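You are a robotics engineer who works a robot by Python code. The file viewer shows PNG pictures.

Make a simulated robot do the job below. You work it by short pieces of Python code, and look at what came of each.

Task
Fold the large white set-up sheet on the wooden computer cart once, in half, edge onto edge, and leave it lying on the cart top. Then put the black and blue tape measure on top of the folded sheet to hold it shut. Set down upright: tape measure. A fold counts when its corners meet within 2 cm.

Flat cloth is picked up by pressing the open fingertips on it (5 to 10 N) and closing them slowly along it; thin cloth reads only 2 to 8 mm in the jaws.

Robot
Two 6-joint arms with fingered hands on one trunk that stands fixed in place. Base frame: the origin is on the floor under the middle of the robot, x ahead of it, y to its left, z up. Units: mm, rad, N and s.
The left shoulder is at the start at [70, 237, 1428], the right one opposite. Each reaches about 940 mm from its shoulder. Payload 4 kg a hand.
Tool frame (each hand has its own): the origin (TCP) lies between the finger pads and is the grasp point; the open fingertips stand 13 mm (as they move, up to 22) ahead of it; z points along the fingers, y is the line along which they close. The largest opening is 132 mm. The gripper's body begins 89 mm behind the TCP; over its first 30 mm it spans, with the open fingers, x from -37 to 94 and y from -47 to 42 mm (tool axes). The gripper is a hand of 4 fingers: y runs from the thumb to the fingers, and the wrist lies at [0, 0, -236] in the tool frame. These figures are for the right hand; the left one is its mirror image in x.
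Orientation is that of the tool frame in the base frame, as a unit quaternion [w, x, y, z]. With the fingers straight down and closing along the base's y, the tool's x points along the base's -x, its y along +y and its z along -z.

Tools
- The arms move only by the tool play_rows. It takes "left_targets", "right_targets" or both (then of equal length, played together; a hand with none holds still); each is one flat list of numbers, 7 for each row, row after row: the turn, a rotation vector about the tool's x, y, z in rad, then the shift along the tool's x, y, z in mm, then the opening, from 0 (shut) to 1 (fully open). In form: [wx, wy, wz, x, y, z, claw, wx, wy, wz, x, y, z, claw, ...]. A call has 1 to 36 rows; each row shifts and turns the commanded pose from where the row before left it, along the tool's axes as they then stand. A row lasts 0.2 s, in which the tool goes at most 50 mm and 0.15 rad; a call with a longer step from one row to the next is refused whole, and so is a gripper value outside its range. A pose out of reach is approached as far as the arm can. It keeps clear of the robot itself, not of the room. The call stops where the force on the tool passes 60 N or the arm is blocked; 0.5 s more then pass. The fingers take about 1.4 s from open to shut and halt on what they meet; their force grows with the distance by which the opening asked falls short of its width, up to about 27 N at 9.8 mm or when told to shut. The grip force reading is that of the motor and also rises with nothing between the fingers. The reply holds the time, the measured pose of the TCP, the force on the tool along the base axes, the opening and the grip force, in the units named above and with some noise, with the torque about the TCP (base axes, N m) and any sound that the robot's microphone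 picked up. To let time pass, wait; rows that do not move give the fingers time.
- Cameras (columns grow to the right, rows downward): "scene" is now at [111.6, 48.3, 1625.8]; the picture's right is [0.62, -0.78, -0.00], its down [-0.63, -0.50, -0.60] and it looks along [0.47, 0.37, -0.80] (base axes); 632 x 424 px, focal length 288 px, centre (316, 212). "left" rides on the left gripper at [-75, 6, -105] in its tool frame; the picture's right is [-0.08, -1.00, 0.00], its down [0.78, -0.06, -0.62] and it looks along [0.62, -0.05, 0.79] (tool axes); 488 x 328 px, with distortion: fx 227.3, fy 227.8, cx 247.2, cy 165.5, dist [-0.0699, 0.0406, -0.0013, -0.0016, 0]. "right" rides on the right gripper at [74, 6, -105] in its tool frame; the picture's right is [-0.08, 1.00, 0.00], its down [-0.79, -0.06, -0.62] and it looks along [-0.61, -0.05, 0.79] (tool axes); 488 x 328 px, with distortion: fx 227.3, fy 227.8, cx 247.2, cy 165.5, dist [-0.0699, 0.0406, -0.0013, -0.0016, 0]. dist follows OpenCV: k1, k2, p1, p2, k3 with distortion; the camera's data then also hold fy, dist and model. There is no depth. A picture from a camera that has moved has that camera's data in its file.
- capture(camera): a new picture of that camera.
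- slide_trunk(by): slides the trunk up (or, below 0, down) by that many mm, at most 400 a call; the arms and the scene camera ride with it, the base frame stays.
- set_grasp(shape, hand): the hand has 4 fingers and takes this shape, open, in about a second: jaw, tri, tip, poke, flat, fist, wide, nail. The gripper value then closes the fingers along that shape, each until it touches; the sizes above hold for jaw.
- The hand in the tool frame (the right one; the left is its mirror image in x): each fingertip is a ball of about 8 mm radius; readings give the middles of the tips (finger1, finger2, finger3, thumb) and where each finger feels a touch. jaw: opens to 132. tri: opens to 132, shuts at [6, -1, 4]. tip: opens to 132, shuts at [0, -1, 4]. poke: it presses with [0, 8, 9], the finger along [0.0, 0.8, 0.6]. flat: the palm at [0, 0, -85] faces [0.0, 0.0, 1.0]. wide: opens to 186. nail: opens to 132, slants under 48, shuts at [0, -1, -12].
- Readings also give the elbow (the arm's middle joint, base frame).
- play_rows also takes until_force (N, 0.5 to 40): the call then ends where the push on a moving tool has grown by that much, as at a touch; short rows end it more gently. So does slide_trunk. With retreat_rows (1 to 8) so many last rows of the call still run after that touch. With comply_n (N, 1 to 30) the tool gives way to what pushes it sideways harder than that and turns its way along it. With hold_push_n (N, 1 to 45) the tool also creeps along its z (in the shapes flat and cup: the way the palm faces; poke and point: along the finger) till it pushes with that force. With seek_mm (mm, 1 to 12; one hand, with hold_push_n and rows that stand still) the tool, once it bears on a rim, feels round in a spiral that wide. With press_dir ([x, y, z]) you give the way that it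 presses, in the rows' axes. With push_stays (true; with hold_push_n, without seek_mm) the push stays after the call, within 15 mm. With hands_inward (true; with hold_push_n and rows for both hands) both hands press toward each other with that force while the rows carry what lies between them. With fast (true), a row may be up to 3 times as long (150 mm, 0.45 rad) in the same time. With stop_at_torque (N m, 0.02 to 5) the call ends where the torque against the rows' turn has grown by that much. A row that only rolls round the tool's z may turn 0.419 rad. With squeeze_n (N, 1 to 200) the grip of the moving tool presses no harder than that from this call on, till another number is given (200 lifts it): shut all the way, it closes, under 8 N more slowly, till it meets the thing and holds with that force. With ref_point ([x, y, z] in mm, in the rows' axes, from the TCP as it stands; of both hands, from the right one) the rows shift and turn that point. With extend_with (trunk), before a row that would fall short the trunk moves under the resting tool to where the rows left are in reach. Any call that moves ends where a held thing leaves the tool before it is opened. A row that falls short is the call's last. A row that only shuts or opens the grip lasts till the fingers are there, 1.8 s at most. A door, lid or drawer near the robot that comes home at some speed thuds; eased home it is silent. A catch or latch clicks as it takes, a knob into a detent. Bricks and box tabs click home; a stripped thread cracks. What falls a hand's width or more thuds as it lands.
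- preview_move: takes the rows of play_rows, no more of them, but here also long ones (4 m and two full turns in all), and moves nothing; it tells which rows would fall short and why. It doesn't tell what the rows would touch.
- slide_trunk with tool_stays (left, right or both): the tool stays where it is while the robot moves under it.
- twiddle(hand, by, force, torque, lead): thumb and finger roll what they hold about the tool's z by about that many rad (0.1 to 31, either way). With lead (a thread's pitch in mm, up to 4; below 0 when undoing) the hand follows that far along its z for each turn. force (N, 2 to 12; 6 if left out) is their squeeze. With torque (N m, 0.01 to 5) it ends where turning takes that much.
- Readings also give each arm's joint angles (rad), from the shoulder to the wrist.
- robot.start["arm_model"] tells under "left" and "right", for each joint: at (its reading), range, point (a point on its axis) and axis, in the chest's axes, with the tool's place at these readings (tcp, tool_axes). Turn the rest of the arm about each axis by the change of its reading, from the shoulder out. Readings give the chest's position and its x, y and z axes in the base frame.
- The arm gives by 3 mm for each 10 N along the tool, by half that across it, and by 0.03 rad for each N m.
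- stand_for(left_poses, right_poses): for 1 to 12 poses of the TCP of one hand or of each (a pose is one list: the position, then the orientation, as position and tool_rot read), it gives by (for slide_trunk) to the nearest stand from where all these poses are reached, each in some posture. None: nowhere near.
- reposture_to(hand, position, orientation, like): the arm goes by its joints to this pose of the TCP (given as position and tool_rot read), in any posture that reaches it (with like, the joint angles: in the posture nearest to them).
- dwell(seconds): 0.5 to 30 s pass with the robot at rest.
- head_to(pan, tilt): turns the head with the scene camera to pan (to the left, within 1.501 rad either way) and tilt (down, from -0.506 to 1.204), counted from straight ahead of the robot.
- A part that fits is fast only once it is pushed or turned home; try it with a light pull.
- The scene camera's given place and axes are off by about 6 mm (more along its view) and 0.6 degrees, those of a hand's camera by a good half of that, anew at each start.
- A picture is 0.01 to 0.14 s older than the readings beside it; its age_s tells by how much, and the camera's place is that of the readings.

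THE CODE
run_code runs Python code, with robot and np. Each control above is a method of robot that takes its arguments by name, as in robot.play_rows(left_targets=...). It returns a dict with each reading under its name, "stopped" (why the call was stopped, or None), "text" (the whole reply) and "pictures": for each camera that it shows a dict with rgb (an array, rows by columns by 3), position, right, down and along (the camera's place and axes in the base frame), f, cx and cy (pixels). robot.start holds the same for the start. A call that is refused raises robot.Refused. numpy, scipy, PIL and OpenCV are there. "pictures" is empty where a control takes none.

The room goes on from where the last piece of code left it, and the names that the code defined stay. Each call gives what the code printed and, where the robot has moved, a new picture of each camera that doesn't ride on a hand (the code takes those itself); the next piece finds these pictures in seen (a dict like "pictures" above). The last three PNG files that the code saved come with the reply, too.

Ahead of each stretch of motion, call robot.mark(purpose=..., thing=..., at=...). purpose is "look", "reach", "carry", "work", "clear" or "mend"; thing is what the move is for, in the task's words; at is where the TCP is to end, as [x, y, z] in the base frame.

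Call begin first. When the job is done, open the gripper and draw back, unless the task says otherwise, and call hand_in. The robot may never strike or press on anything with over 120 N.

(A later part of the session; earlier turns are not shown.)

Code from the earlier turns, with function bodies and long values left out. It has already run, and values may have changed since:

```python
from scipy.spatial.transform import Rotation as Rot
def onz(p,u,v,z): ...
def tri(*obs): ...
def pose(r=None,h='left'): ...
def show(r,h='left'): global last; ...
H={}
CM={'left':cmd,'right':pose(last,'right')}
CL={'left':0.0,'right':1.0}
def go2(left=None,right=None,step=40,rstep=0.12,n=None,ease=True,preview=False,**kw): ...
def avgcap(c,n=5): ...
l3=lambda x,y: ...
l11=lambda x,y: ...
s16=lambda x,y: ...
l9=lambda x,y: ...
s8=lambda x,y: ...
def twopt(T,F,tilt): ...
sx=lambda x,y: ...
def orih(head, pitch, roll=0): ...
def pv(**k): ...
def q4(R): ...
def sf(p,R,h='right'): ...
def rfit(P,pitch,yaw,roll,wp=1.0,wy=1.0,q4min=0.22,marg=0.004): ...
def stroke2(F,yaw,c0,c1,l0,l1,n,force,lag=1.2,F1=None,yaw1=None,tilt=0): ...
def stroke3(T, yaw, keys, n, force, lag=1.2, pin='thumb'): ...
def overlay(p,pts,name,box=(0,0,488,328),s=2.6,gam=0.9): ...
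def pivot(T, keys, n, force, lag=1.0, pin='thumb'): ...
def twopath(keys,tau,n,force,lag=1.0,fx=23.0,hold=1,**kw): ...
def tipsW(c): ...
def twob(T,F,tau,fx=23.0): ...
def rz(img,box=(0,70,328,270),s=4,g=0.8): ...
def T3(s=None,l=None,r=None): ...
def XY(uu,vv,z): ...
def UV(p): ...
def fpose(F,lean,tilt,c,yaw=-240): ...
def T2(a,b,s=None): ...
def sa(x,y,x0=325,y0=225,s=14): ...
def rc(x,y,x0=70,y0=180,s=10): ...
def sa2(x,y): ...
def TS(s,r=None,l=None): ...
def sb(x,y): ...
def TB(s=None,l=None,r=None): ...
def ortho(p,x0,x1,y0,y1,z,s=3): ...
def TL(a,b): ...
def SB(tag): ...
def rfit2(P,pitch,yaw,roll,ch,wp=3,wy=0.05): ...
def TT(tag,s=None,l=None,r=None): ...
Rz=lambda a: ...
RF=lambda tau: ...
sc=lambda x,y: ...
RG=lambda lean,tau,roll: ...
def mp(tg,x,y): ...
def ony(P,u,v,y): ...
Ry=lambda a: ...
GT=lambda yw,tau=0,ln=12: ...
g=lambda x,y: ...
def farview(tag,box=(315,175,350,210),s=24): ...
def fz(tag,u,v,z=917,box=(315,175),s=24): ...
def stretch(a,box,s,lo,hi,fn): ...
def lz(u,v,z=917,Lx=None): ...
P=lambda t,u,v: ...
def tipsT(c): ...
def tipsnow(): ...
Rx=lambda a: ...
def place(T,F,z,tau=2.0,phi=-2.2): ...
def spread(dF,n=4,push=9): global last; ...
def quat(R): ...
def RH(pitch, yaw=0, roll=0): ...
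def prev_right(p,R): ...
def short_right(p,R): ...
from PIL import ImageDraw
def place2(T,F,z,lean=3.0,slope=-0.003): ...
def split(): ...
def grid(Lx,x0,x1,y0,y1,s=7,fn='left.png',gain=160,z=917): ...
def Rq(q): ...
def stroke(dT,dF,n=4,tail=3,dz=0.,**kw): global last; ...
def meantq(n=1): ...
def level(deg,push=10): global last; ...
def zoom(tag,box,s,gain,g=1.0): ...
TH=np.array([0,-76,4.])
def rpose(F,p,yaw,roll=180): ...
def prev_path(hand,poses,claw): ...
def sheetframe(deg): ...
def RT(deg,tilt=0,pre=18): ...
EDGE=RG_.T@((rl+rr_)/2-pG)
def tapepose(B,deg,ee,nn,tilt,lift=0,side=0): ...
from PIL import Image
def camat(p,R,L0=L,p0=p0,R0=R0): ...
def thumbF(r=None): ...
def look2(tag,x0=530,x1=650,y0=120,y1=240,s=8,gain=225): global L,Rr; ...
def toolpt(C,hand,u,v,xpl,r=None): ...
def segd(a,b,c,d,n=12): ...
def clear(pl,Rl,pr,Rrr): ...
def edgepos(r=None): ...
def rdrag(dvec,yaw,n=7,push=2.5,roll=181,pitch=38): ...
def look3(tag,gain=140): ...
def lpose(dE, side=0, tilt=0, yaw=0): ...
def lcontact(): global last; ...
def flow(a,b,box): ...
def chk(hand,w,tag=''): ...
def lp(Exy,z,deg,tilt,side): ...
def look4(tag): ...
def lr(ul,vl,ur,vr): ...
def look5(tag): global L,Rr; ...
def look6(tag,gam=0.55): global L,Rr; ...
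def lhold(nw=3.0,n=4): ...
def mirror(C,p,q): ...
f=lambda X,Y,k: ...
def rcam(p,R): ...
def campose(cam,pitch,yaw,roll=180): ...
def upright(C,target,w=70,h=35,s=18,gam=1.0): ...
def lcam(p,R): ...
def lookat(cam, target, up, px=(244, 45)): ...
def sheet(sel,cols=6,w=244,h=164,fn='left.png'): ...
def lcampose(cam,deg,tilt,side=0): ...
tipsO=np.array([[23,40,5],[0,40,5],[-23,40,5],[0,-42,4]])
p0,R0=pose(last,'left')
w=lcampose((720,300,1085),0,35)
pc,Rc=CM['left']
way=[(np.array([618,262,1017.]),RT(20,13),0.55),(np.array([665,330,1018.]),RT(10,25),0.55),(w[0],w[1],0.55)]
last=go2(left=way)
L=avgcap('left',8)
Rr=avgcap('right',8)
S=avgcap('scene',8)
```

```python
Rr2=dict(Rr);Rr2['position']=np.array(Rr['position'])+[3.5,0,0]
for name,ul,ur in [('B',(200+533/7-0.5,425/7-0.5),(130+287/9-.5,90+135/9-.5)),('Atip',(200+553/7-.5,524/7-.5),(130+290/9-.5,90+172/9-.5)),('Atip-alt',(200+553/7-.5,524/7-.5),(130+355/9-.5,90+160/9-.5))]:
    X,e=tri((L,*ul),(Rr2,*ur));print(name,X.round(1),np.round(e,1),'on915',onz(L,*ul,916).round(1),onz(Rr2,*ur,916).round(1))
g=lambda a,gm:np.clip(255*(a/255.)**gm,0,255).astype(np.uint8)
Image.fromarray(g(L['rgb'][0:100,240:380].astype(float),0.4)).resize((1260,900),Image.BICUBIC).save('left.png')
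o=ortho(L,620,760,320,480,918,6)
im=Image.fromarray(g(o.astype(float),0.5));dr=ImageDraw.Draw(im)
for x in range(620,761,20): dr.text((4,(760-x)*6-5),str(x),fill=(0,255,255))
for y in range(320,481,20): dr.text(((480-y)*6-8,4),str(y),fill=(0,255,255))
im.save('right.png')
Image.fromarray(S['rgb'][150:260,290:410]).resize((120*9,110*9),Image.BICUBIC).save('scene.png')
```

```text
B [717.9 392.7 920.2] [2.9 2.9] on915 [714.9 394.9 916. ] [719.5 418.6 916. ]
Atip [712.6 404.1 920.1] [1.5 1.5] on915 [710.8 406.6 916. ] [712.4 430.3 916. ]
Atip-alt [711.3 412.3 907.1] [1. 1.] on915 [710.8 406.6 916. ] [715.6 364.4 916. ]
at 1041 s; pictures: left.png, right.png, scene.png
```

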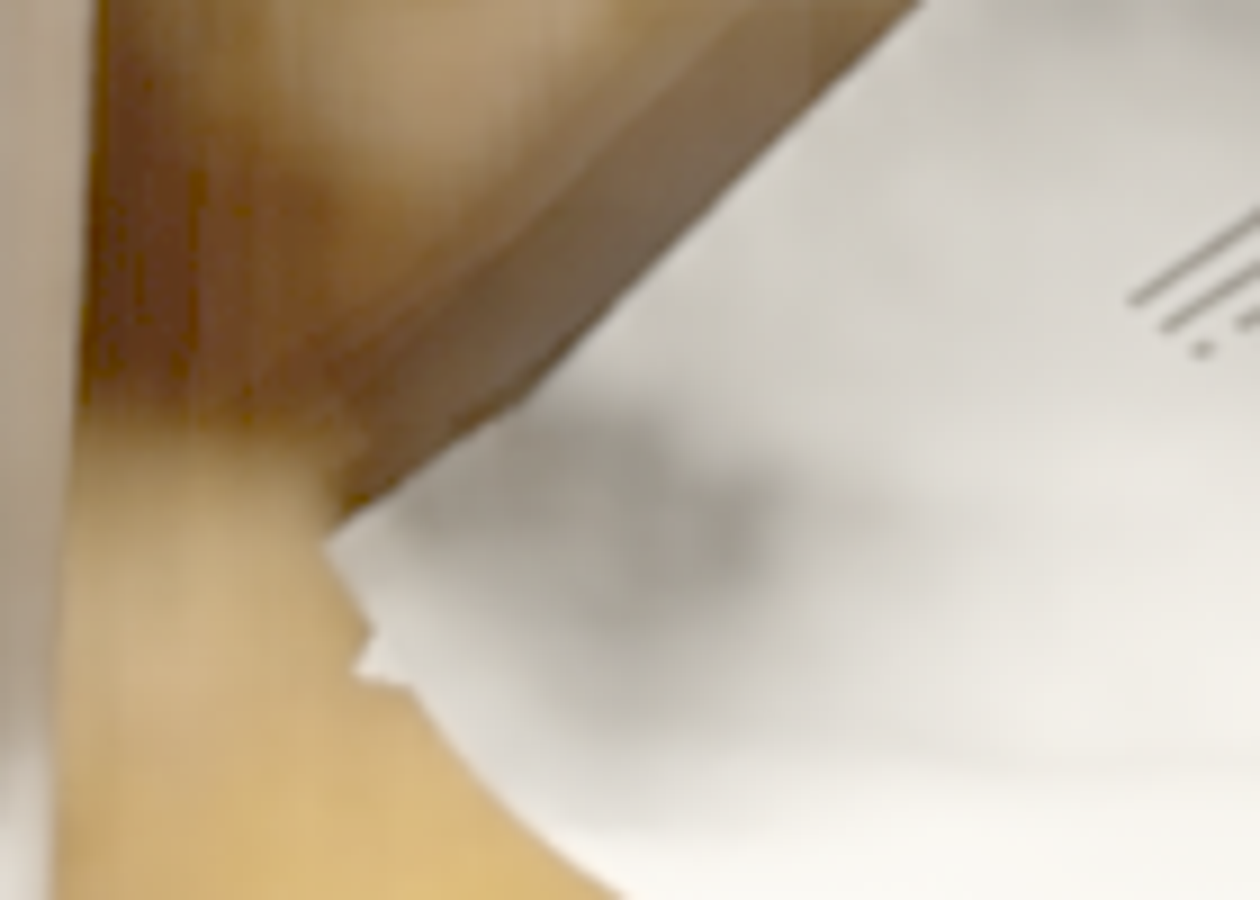

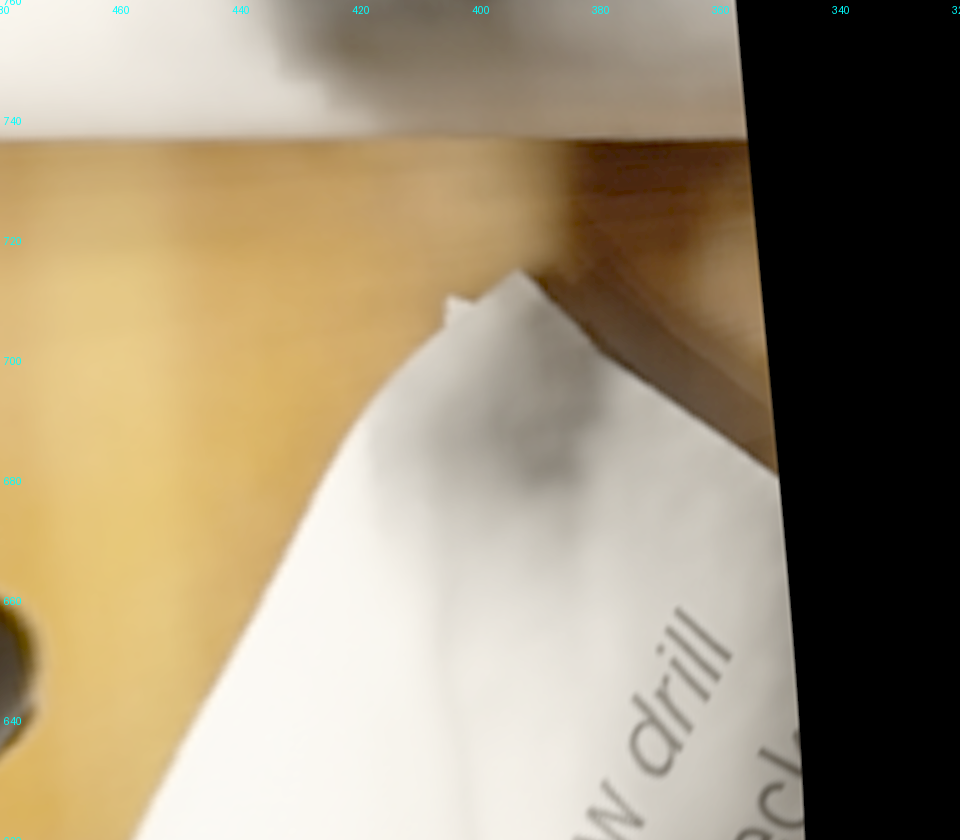

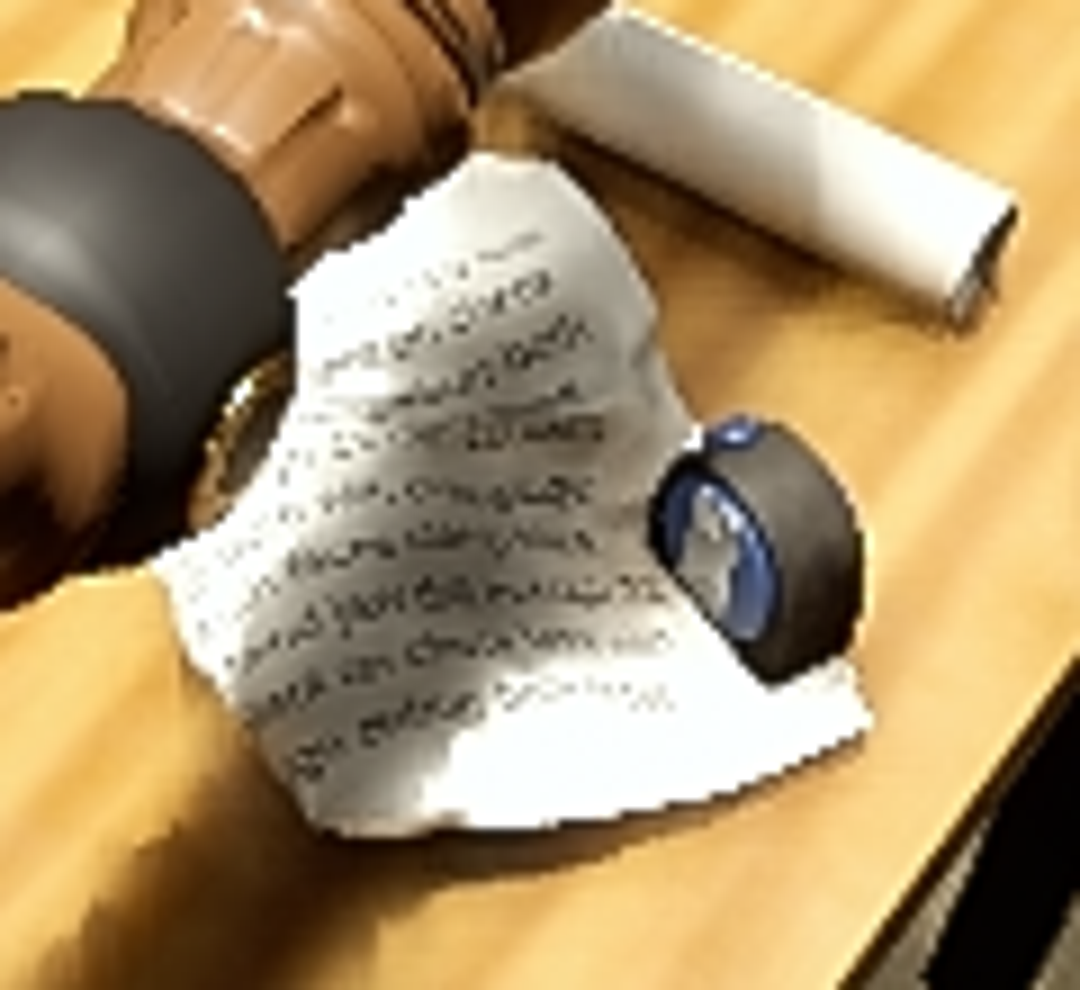

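```python
def tile(p,tag,x0=550,x1=630,y0=130,y1=230,s=4,gam=0.6):
    o=ortho(p,x0,x1,y0,y1,917,s).astype(float)
    im=Image.fromarray(np.clip(255*(o/np.percentile(o,99.5))**gam,0,255).astype(np.uint8));dr=ImageDraw.Draw(im)
    for x in range(x0,x1+1,10): dr.text((2,(x1-x)*s-5),str(x),fill=(0,255,255))
    for y in range(y0,y1+1,10): dr.text(((y1-y)*s-8,2),str(y),fill=(0,255,255))
    dr.text((200,300),tag,fill=(255,0,0));return im
tags=[k for k in H if k.startswith('c8_') and k.endswith('l')]
print(tags)
def mont(tags,fn):
    M=Image.new('RGB',(400*4,320*3))
    for i,t in enumerate(tags): M.paste(tile(H[t],t),((i%4)*400,(i//4)*320))
    M.save(fn)
mont(tags[-12:],'left.png');mont(tags[-24:-12],'right.png');mont(tags[-36:-24],'scene.png')
```

```text
['c8_0l', 'c8_1l', 'c8_2l', 'c8_3l', 'c8_4l', 'c8_5l', 'c8_6l', 'c8_7l', 'c8_8l', 'c8_9l', 'c8_10l', 'c8_11l', 'c8_12l', 'c8_13l', 'c8_14l', 'c8_15l', 'c8_16l', 'c8_17l', 'c8_18l', 'c8_19l', 'c8_20l', 'c8_21l', 'c8_22l', 'c8_23l', 'c8_24l', 'c8_25l', 'c8_26l', 'c8_27l', 'c8_28l', 'c8_29l', 'c8_30l', 'c8_31l', 'c8_32l', 'c8_33l', 'c8_34l', 'c8_35l', 'c8_36l', 'c8_37l', 'c8_38l']
at 1041 s; pictures: left.png, right.png, scene.png
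```

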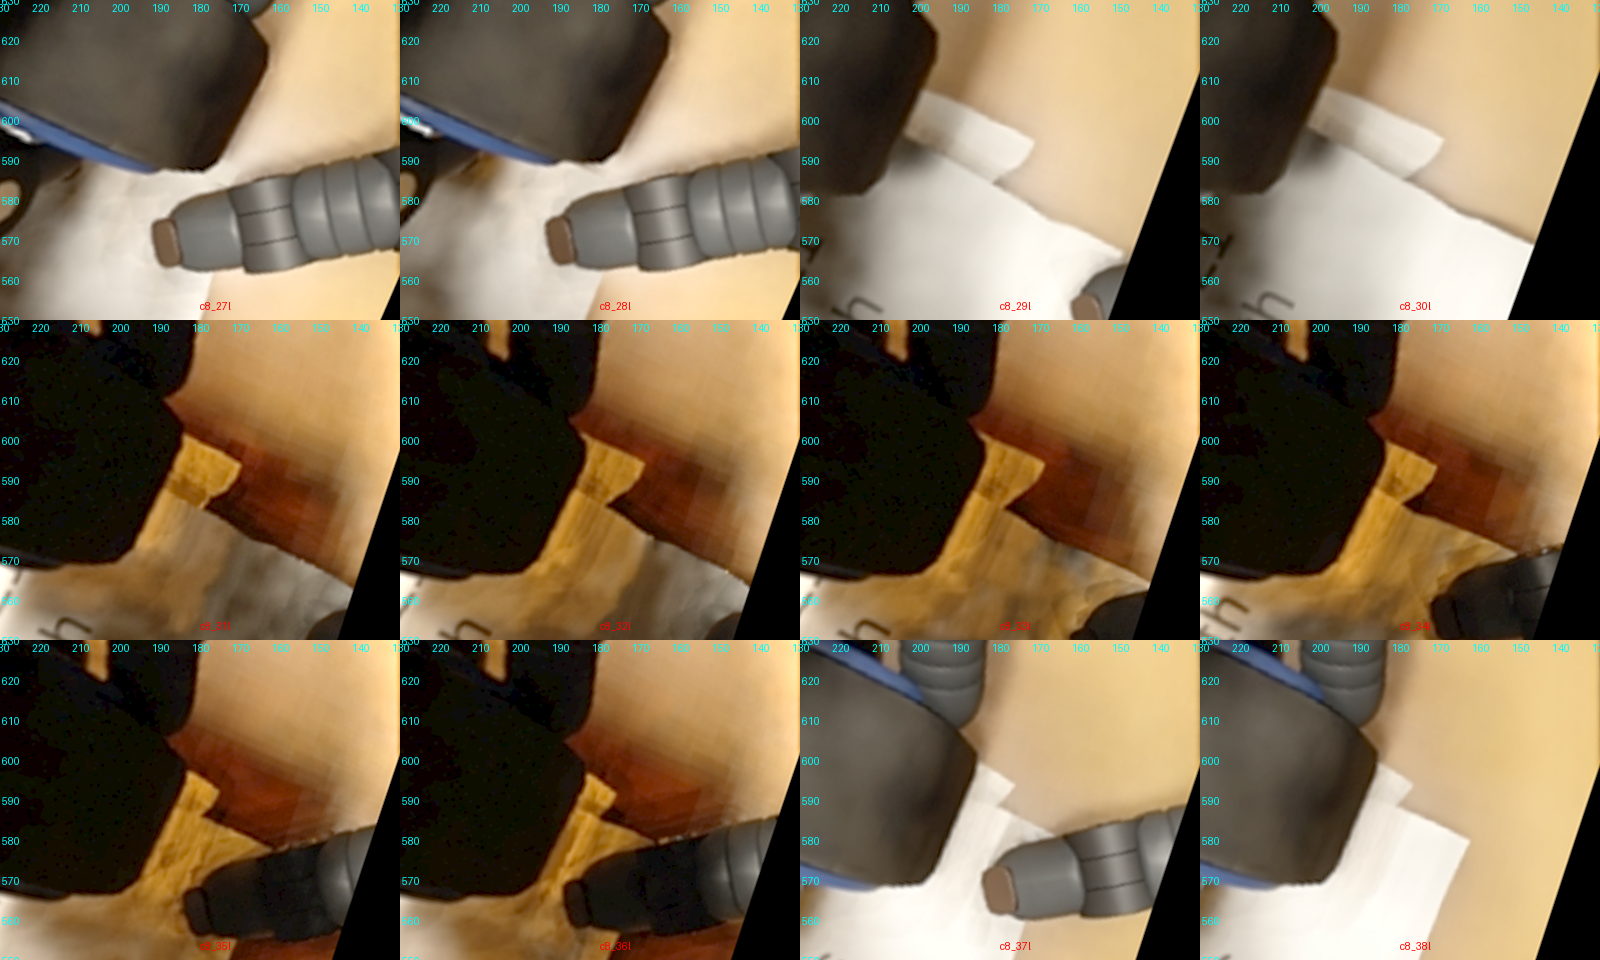

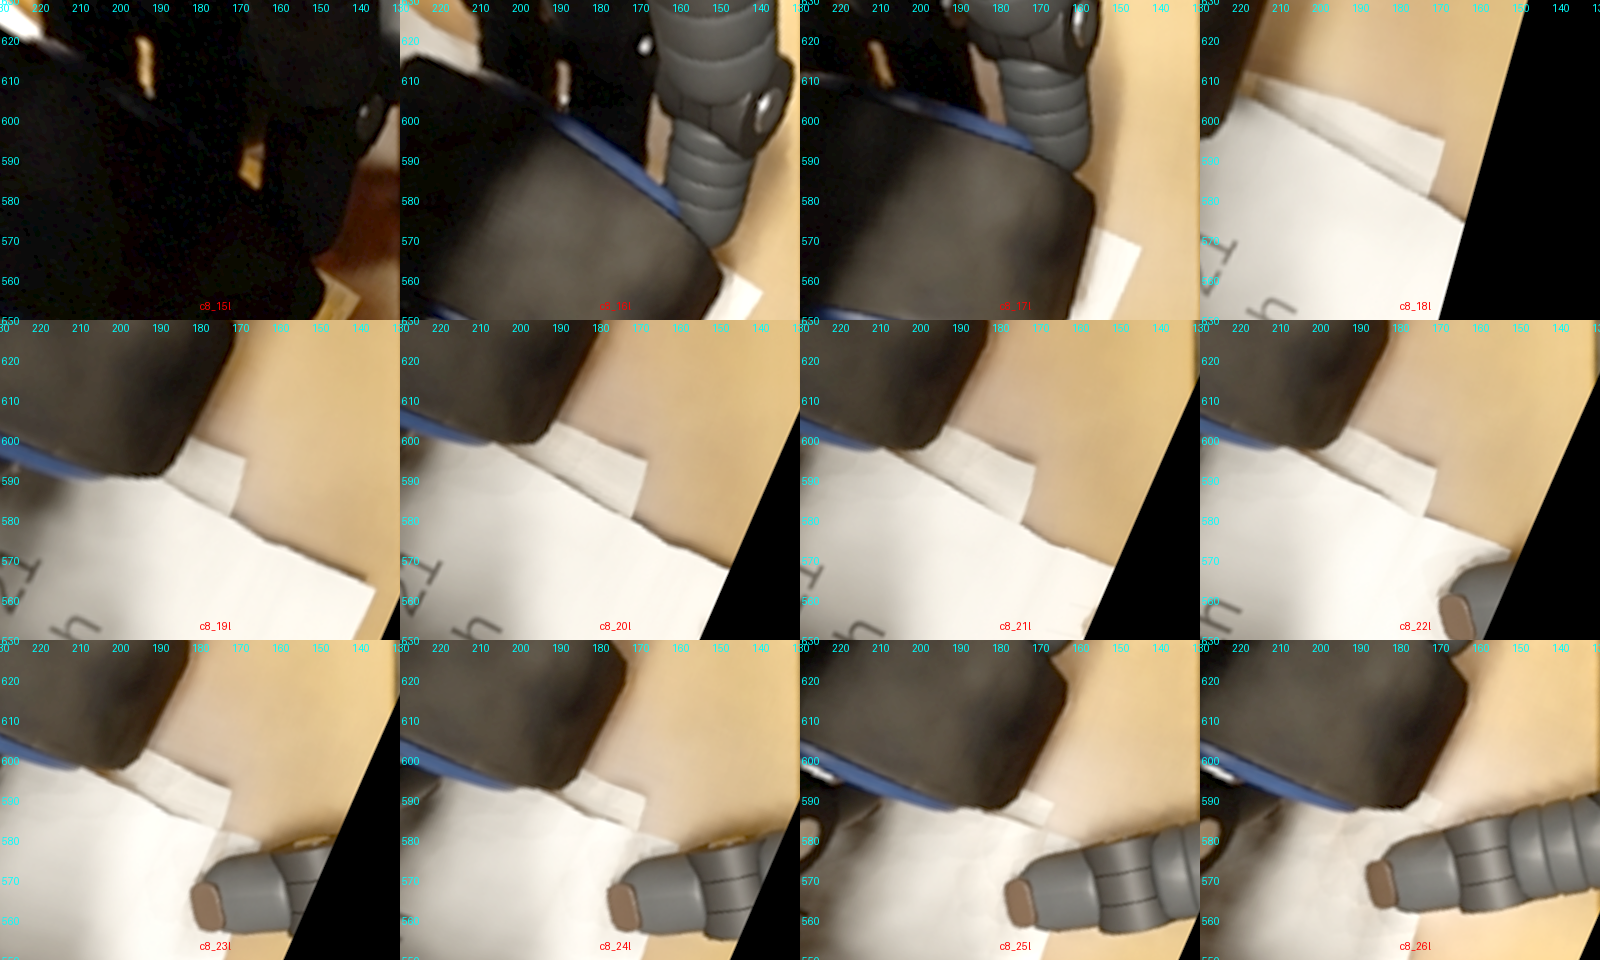

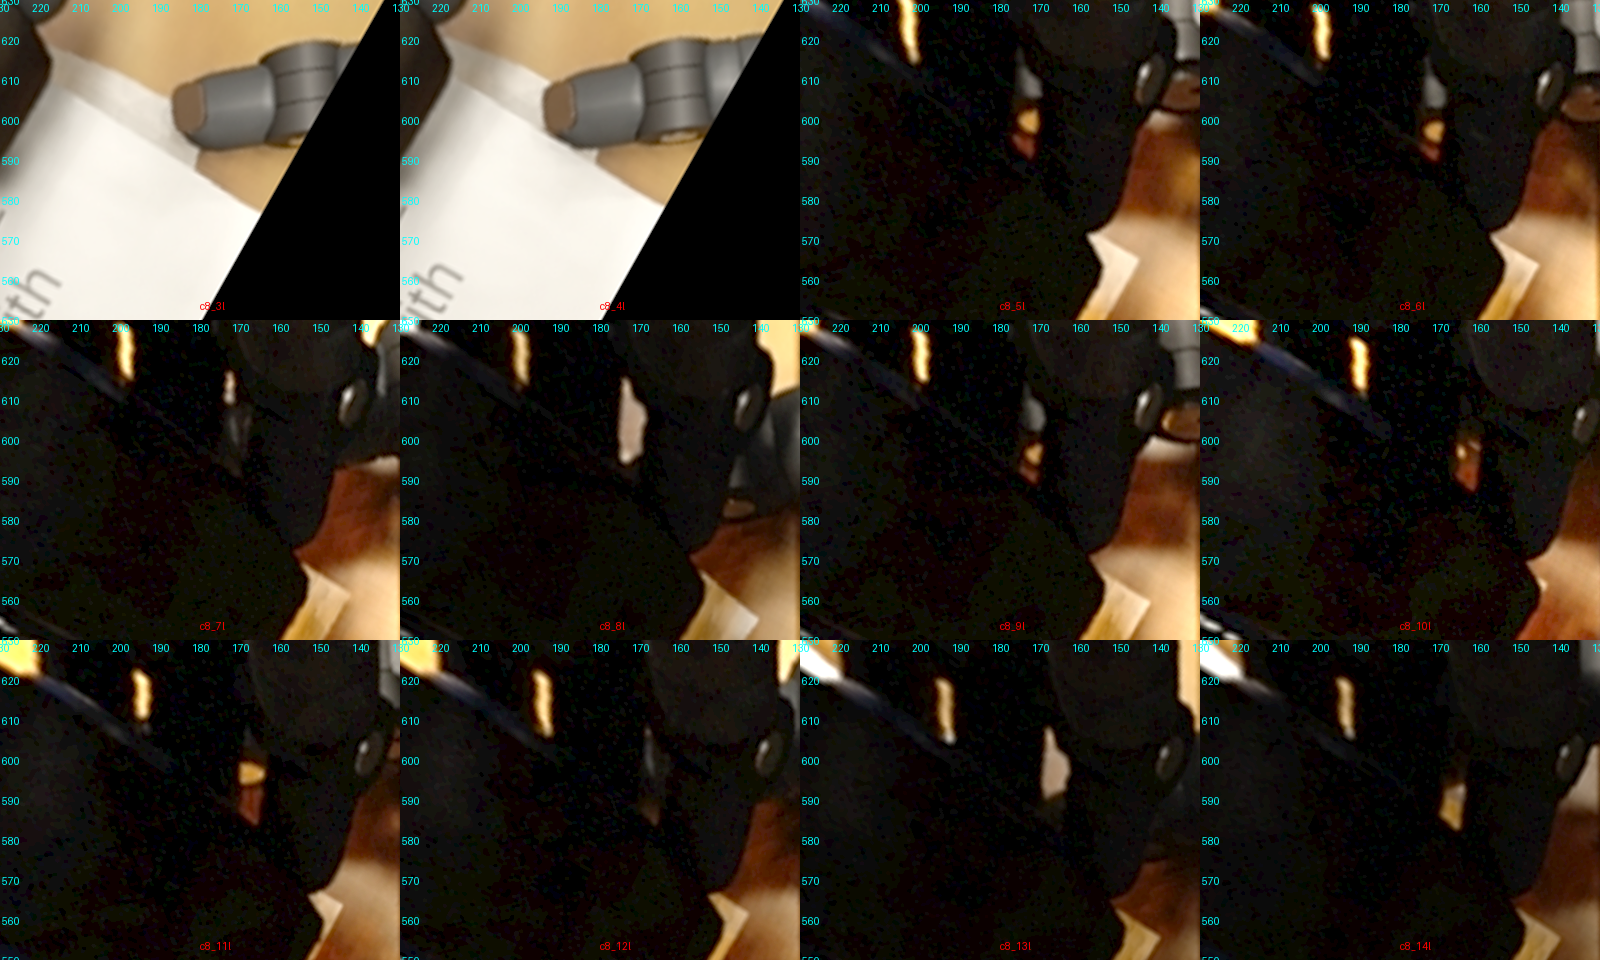

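```python
qL=np.array(last['left_joint angles']);qR=np.array(last['right_joint angles'])
qL0=np.array([0.508, 0.134, 0.0, 1.363, 0.469, -1.89, -0.311]);qL=qL0.copy()
for deg in (-40,-50,-64):
    for tilt,side,z in ((15,0,950),(25,-5,935),(30,-5,914),(35,-5,914),(0,0,914)):
        chk('left',lp((606.5,194),z,deg,tilt,side),f'deg {deg} tilt {tilt} side {side} z {z}')
print('edge at last flat hold',(p0+R0@EDGE).round(1))
print(Rot.from_matrix(R0@RT(23,0).T).as_rotvec()*57.3)
```

```text
deg -40 tilt 15 side 0 z 950 [594. 212. 997.] err 0.0 [ 0.45 -0.08  0.    1.62 -0.12 -1.96  0.68] m 0.110
deg -40 tilt 25 side -5 z 935 [596. 202. 985.] err 0.0 [ 0.47 -0.21  0.    1.52 -0.44 -1.91  0.62] m -0.011
deg -40 tilt 30 side -5 z 914 [599. 199. 965.] err 0.0 [ 0.5  -0.23  0.    1.39 -0.52 -1.88  0.64] m -0.025
deg -40 tilt 35 side -5 z 914 [602. 195. 966.] err 0.0 [ 0.55 -0.26  0.    1.29 -0.59 -1.9   0.66] m -0.033
deg -40 tilt 0 side 0 z 914 [587. 220. 954.] err 0.0 [ 0.27  0.07  0.    1.72  0.24 -1.7   0.77] m 0.211
deg -50 tilt 15 side 0 z 950 [591. 209. 997.] err 0.0 [ 0.45 -0.1   0.    1.63 -0.16 -1.96  0.85] m 0.089
deg -50 tilt 25 side -5 z 935 [595. 200. 985.] err 0.0 [ 0.49 -0.21  0.    1.48 -0.45 -1.94  0.8 ] m -0.007
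deg -50 tilt 30 side -5 z 914 [598. 197. 965.] err 0.0 [ 0.53 -0.23  0.    1.34 -0.5  -1.92  0.83] m -0.008
deg -50 tilt 35 side -5 z 914 [602. 195. 966.] err 0.0 [ 0.59 -0.24  0.    1.23 -0.56 -1.94  0.85] m -0.004
deg -50 tilt 0 side 0 z 914 [582. 217. 954.] err 0.0 [ 0.25  0.02  0.    1.75  0.14 -1.69  0.93] m 0.157
deg -64 tilt 15 side 0 z 950 [588. 205. 997.] err 0.0 [ 0.45 -0.13  0.    1.62 -0.21 -1.97  1.08] m 0.063
deg -64 tilt 25 side -5 z 935 [594. 197. 985.] err 0.0 [ 0.52 -0.21  0.    1.43 -0.44 -1.98  1.05] m 0.005
deg -64 tilt 30 side -5 z 914 [598. 195. 965.] err 0.0 [ 0.58 -0.21  0.    1.27 -0.46 -1.96  1.09] m 0.020
deg -64 tilt 35 side -5 z 914 [602. 193. 966.] err 0.0 [ 0.65 -0.21  0.    1.13 -0.48 -1.99  1.11] m 0.039
deg -64 tilt 0 side 0 z 914 [578. 210. 954.] err 0.0 [ 0.22 -0.05  0.    1.79 -0.01 -1.68  1.13] m 0.072
edge at last flat hold [584.5 192.1 914. ]
[ 0.11  0.08 -0.2 ]
at 1041 s; pictures: none, as the robot has not moved
```

```python
CM['left']=pose(last,'left');CM['right']=pose(last,'right')
PG=np.array([599.2,222.2,954.4]);RGr=R0
wl=[(np.array([665,330,1018.]),RT(10,25),0.55),(np.array([616,258,1012.]),RT(21,13),0.55),(np.array([602,229,988.]),RT(23,4),0.55),(PG,RGr,0.55)]
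wr=[(*campose((715,10,975),35,5),1.0),(*rpose((575,135,950),38,-13,181),1.0),(*rpose((566.5,168,938),38,-13.5,181),1.0)]
PP=go2(left=wl,right=wr,preview=True,n=14)
for i in range(len(PP['left'])):
    pl,Rl,_=PP['left'][i];pr,Rr_,_=PP['right'][i]
    print(i,pl.round(0),(pl+tipsO@Rl.T).round(0)[[0,2,3]].tolist(),(pr+Rr_@TH).round(0))
```

```text
14 rows every row is in reach
left fingertips at the last pose, as now bent (base frame): [[632.0, 185.0, 959.0], [641.0, 205.0, 952.0], [649.0, 225.0, 946.0], [557.0, 238.0, 946.0]]
right fingertips at the last pose, as now bent (base frame): [[616.0, 53.0, 809.0], [587.0, 78.0, 821.0], [572.0, 42.0, 809.0], [569.0, 167.0, 939.0]]
0 [ 719.  397. 1008.] [[759.0, 418.0, 1014.0], [759.0, 374.0, 1001.0], [677.0, 399.0, 1000.0]] [701. 166. 990.]
1 [ 707.  383. 1012.] [[749.0, 404.0, 1016.0], [747.0, 360.0, 1005.0], [666.0, 387.0, 1004.0]] [692. 163. 989.]
2 [ 693.  366. 1015.] [[735.0, 385.0, 1019.0], [731.0, 340.0, 1009.0], [652.0, 371.0, 1007.0]] [679. 159. 986.]
3 [ 679.  348. 1017.] [[722.0, 366.0, 1020.0], [716.0, 321.0, 1012.0], [638.0, 355.0, 1009.0]] [667. 156. 983.]
4 [ 666.  331. 1018.] [[709.0, 347.0, 1020.0], [702.0, 302.0, 1014.0], [625.0, 339.0, 1010.0]] [654. 152. 980.]
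5 [ 653.  313. 1018.] [[697.0, 327.0, 1018.0], [687.0, 282.0, 1015.0], [612.0, 323.0, 1009.0]] [640. 149. 976.]
6 [ 640.  295. 1017.] [[684.0, 307.0, 1016.0], [672.0, 262.0, 1015.0], [600.0, 306.0, 1008.0]] [626. 145. 972.]
7 [ 628.  277. 1015.] [[673.0, 287.0, 1013.0], [659.0, 243.0, 1015.0], [588.0, 290.0, 1007.0]] [611. 141. 967.]
8 [ 618.  261. 1013.] [[664.0, 269.0, 1010.0], [648.0, 226.0, 1014.0], [579.0, 275.0, 1004.0]] [597. 138. 961.]
9 [ 610.  247. 1007.] [[656.0, 253.0, 1003.0], [639.0, 211.0, 1010.0], [571.0, 261.0, 999.0]] [585. 136. 956.]
10 [604. 234. 996.] [[650.0, 239.0, 991.0], [633.0, 198.0, 1000.0], [565.0, 248.0, 988.0]] [575. 135. 950.]
11 [601. 226. 981.] [[647.0, 231.0, 974.0], [629.0, 190.0, 986.0], [562.0, 241.0, 973.0]] [570. 145. 945.]
12 [599. 223. 964.] [[645.0, 227.0, 956.0], [628.0, 187.0, 970.0], [560.0, 237.0, 956.0]] [567. 160. 940.]
13 [599. 222. 954.] [[645.0, 226.0, 946.0], [628.0, 186.0, 961.0], [560.0, 236.0, 947.0]] [567. 168. 938.]
at 1041 s; pictures: scene
```

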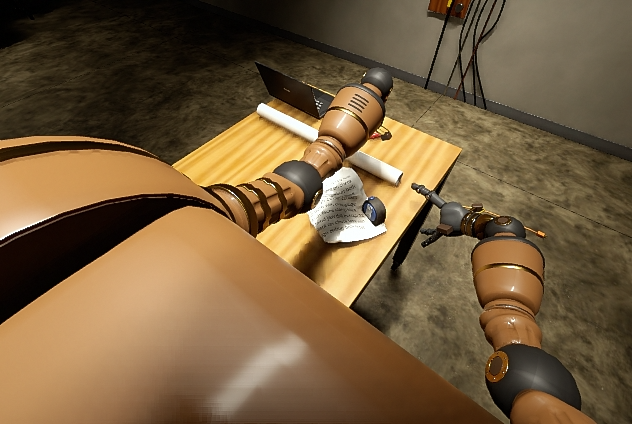

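```python
robot.mark(purpose='reach',thing='tape measure and the far corner of the set-up sheet',at=[float(v) for v in PG])
last=go2(left=wl,right=wr,n=14)
print(thumbF().round(1))
def look7(tag,gam=0.6,box=(545,625,135,215),rc=(20,190,10,180)):
    global L,Rr
    L=avgcap('left',6);Rr=avgcap('right',4);H[tag+'l']=L;H[tag+'r']=Rr
    x0,x1,y0,y1=box;s=12
    o=ortho(L,x0,x1,y0,y1,917,s).astype(float)
    im=Image.fromarray(np.clip(255*(o/np.percentile(o,99.5))**gam,0,255).astype(np.uint8));dr=ImageDraw.Draw(im)
    for x in range((x0//10+1)*10,x1+1,10): dr.line([(0,(x1-x)*s),(12,(x1-x)*s)],fill=(0,255,255));dr.text((14,(x1-x)*s-5),str(x),fill=(0,255,255))
    for y in range((y0//10+1)*10,y1+1,10): dr.line([((y1-y)*s,0),((y1-y)*s,12)],fill=(0,255,255));dr.text(((y1-y)*s-8,14),str(y),fill=(0,255,255))
    im.save('left.png')
    Image.fromarray(Rr['rgb'][rc[0]:rc[1],rc[2]:rc[3]]).resize((960,960),Image.BICUBIC).save('right.png')
    Image.fromarray(np.clip(255*(L['rgb']/255.)**0.7,0,255).astype(np.uint8)).resize((int(488*2.4),int(328*2.4)),Image.BICUBIC).save('scene.png')
look7('c9_4')
```

```text
t 1044.3 stopped None
  position [599.2, 223.3, 953.5]
  tool_rot [0.128, 0.82, 0.549, -0.102]
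  wrist_force [-0.2, 0.6, 0.3]
  wrist_torque [0.0, -0.02, -0.01]
  finger_gap 71.9
  grip_force 0.0
  fingertips [[-23.2, 43.8, 5.7], [-0.2, 44.1, 5.0], [23.1, 43.8, 5.1], [0.3, -46.2, 3.1]]
  joint angles [0.506, 0.136, 0.0, 1.36, 0.468, -1.887, -0.314]
  chest [-0.1, -0.2, 1401.9]
  > left joints allow a turn about the tool's z of: [2.618, -3.316]
  > right joints allow a turn about the tool's z of: [1.571, -4.363]
t 1044.3 stopped None
  position [577.2, 120.5, 881.2]
  tool_rot [-0.434, 0.894, 0.096, -0.056]
  wrist_force [1.1, 0.2, -0.1]
  wrist_torque [-0.01, 0.01, 0.01]
  finger_gap 131.1
  grip_force 0.1
  fingertips [[23.2, 103.5, -12.4], [0.4, 74.2, 5.5], [-23.0, 102.9, -11.8], [-0.5, -74.2, 2.7]]
  joint angles [0.679, -0.271, 0.0, 0.583, 0.707, -1.396, 1.365]
  chest [-0.1, -0.2, 1401.9]
  > left joints allow a turn about the tool's z of: [2.618, -3.316]
  > right joints allow a turn about the tool's z of: [1.571, -4.363]
[567.1 167.3 937.9]
at 1044 s; pictures: scene, left.png, right.png, scene.png
```

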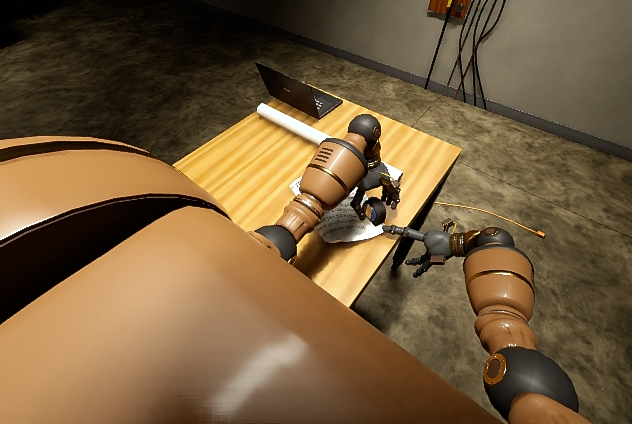

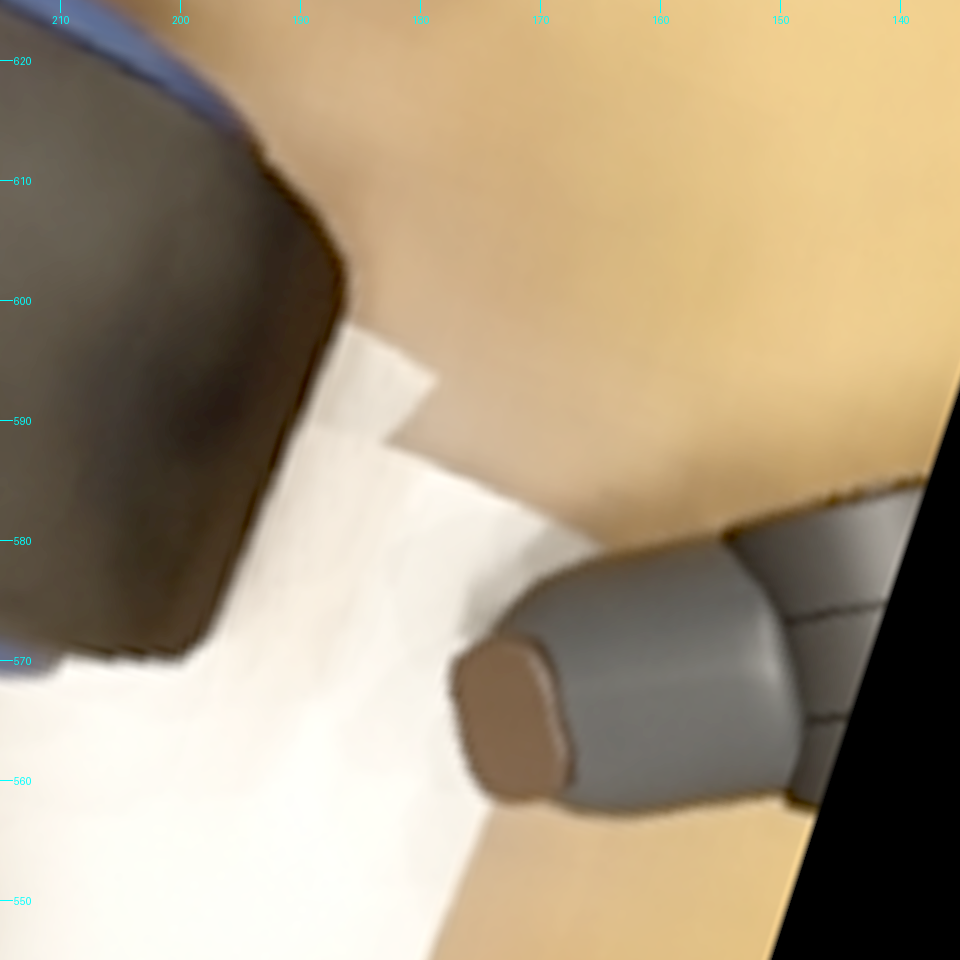

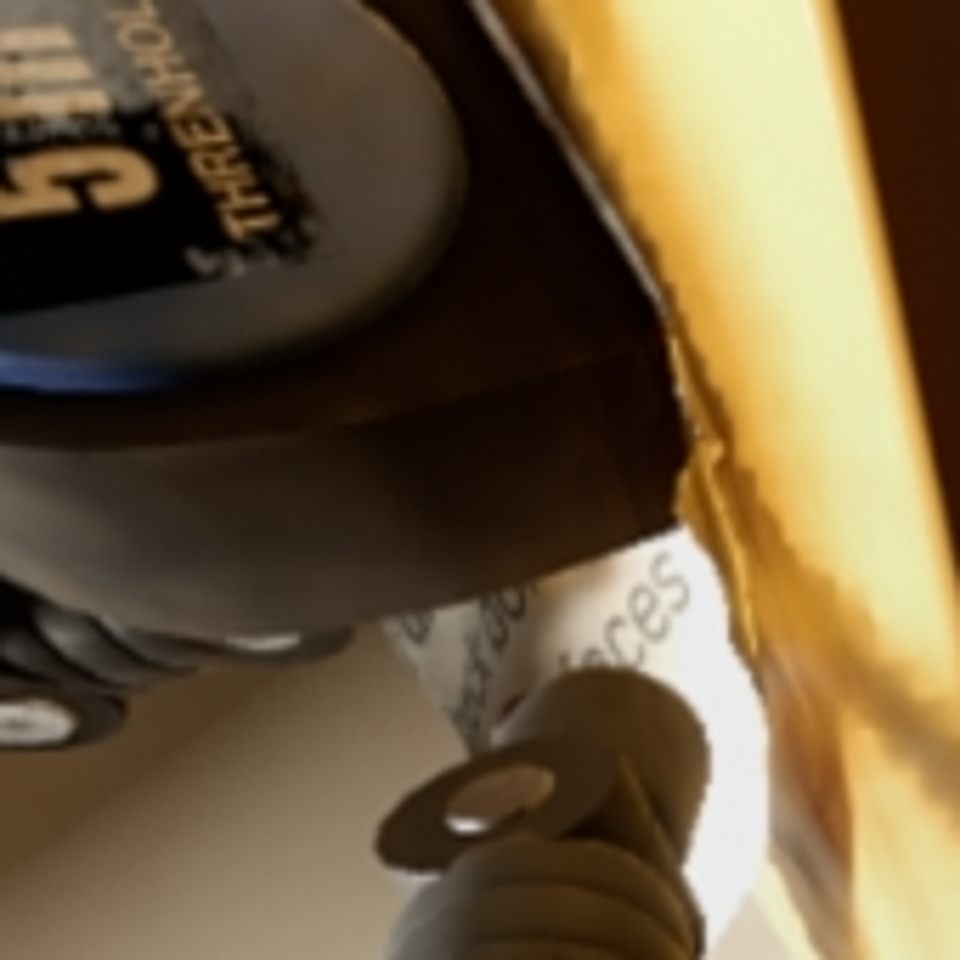

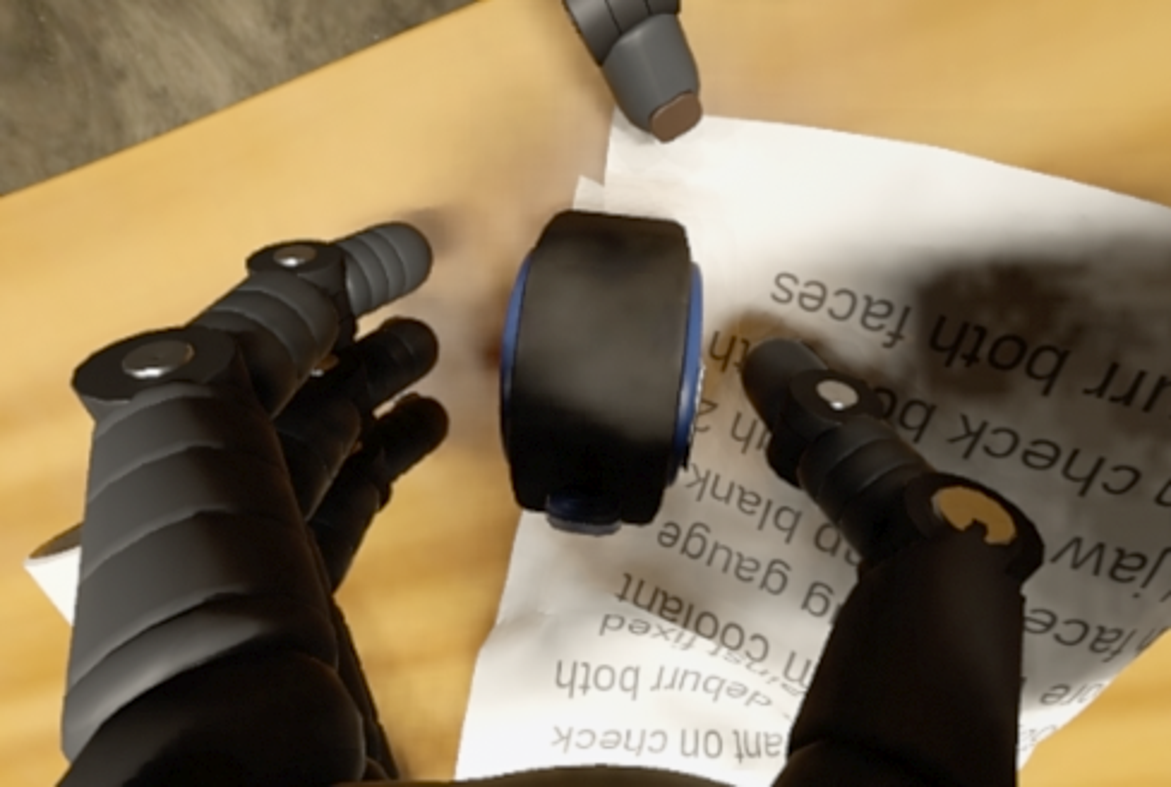

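```python
w=rpose((567,175.3,929),38,-13,181)
last=go2(right=[(*w,1.0)],n=2,squeeze_n=3)
CM['right']=pose(last,'right')
dn=[float(v) for v in CM['right'][1].T@np.array([0,0,-1.])]
last=robot.play_rows(right_targets=[0,0,0,0,0,0,1.0]*6,hold_push_n=2.5,press_dir=dn,squeeze_n=3);show(last,'right');CM['right']=pose(last,'right')
print(thumbF().round(1))
last=robot.play_rows(left_targets=[0,0,0,0,0,0,0.0]*2,squeeze_n=27);show(last,'left');CL['left']=0.0
print(last['right_wrist_force'],thumbF().round(1),edgepos().round(1))
look7('c9_5')
```

```text
t 1045.3 stopped None
  position [578.4, 127.1, 872.9]
  tool_rot [-0.434, 0.894, 0.096, -0.056]
  wrist_force [0.6, 0.4, -0.3]
  wrist_torque [-0.04, 0.04, 0.0]
  finger_gap 131.1
  grip_force 0.1
  fingertips [[23.2, 103.5, -12.4], [0.4, 74.2, 5.5], [-23.0, 102.9, -11.8], [-0.5, -74.2, 2.7]]
  joint angles [0.728, -0.272, 0.0, 0.468, 0.724, -1.339, 1.325]
  chest [0.0, -0.2, 1401.9]
  > right joints allow a turn about the tool's z of: [1.571, -4.189]
t 1046.8 stopped None
  position [578.8, 126.1, 867.9]
  tool_rot [-0.434, 0.894, 0.097, -0.055]
  wrist_force [-0.1, 0.1, -0.2]
  wrist_torque [0.01, 0.01, -0.01]
  finger_gap 131.1
  grip_force 0.1
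  fingertips [[23.2, 103.5, -12.4], [0.4, 74.2, 5.5], [-23.0, 102.9, -11.8], [-0.5, -74.2, 2.7]]
  joint angles [0.756, -0.269, 0.0, 0.398, 0.74, -1.307, 1.295]
  chest [0.1, -0.1, 1401.9]
  > right joints allow a turn about the tool's z of: [1.571, -4.189]
[568.5 172.9 924.6]
t 1049.3 stopped None
  position [599.3, 223.4, 953.2]
  tool_rot [0.127, 0.82, 0.549, -0.101]
  wrist_force [-0.1, 0.2, 0.8]
  wrist_torque [0.0, 0.05, -0.03]
  finger_gap 27.3
  grip_force 27.2
  fingertips [[-22.7, 18.7, 4.7], [-0.3, 17.8, 4.8], [23.1, 18.1, 4.7], [-0.7, -25.5, 3.2]]
  joint angles [0.506, 0.136, 0.0, 1.36, 0.466, -1.887, -0.314]
  chest [0.1, -0.3, 1401.9]
  > left_touch: [[-23.0, 11.8, 4.3], [-0.5, 12.1, 3.7], [23.6, 11.5, 3.9], [-0.9, -19.9, 4.8]]
  > left joints allow a turn about the tool's z of: [2.618, -3.316]
[0.0, 0.1, 0.5] [568.3 174.4 926.2] [584.6 193.9 913.1]
at 1049 s; pictures: scene, left.png, right.png, scene.png
```

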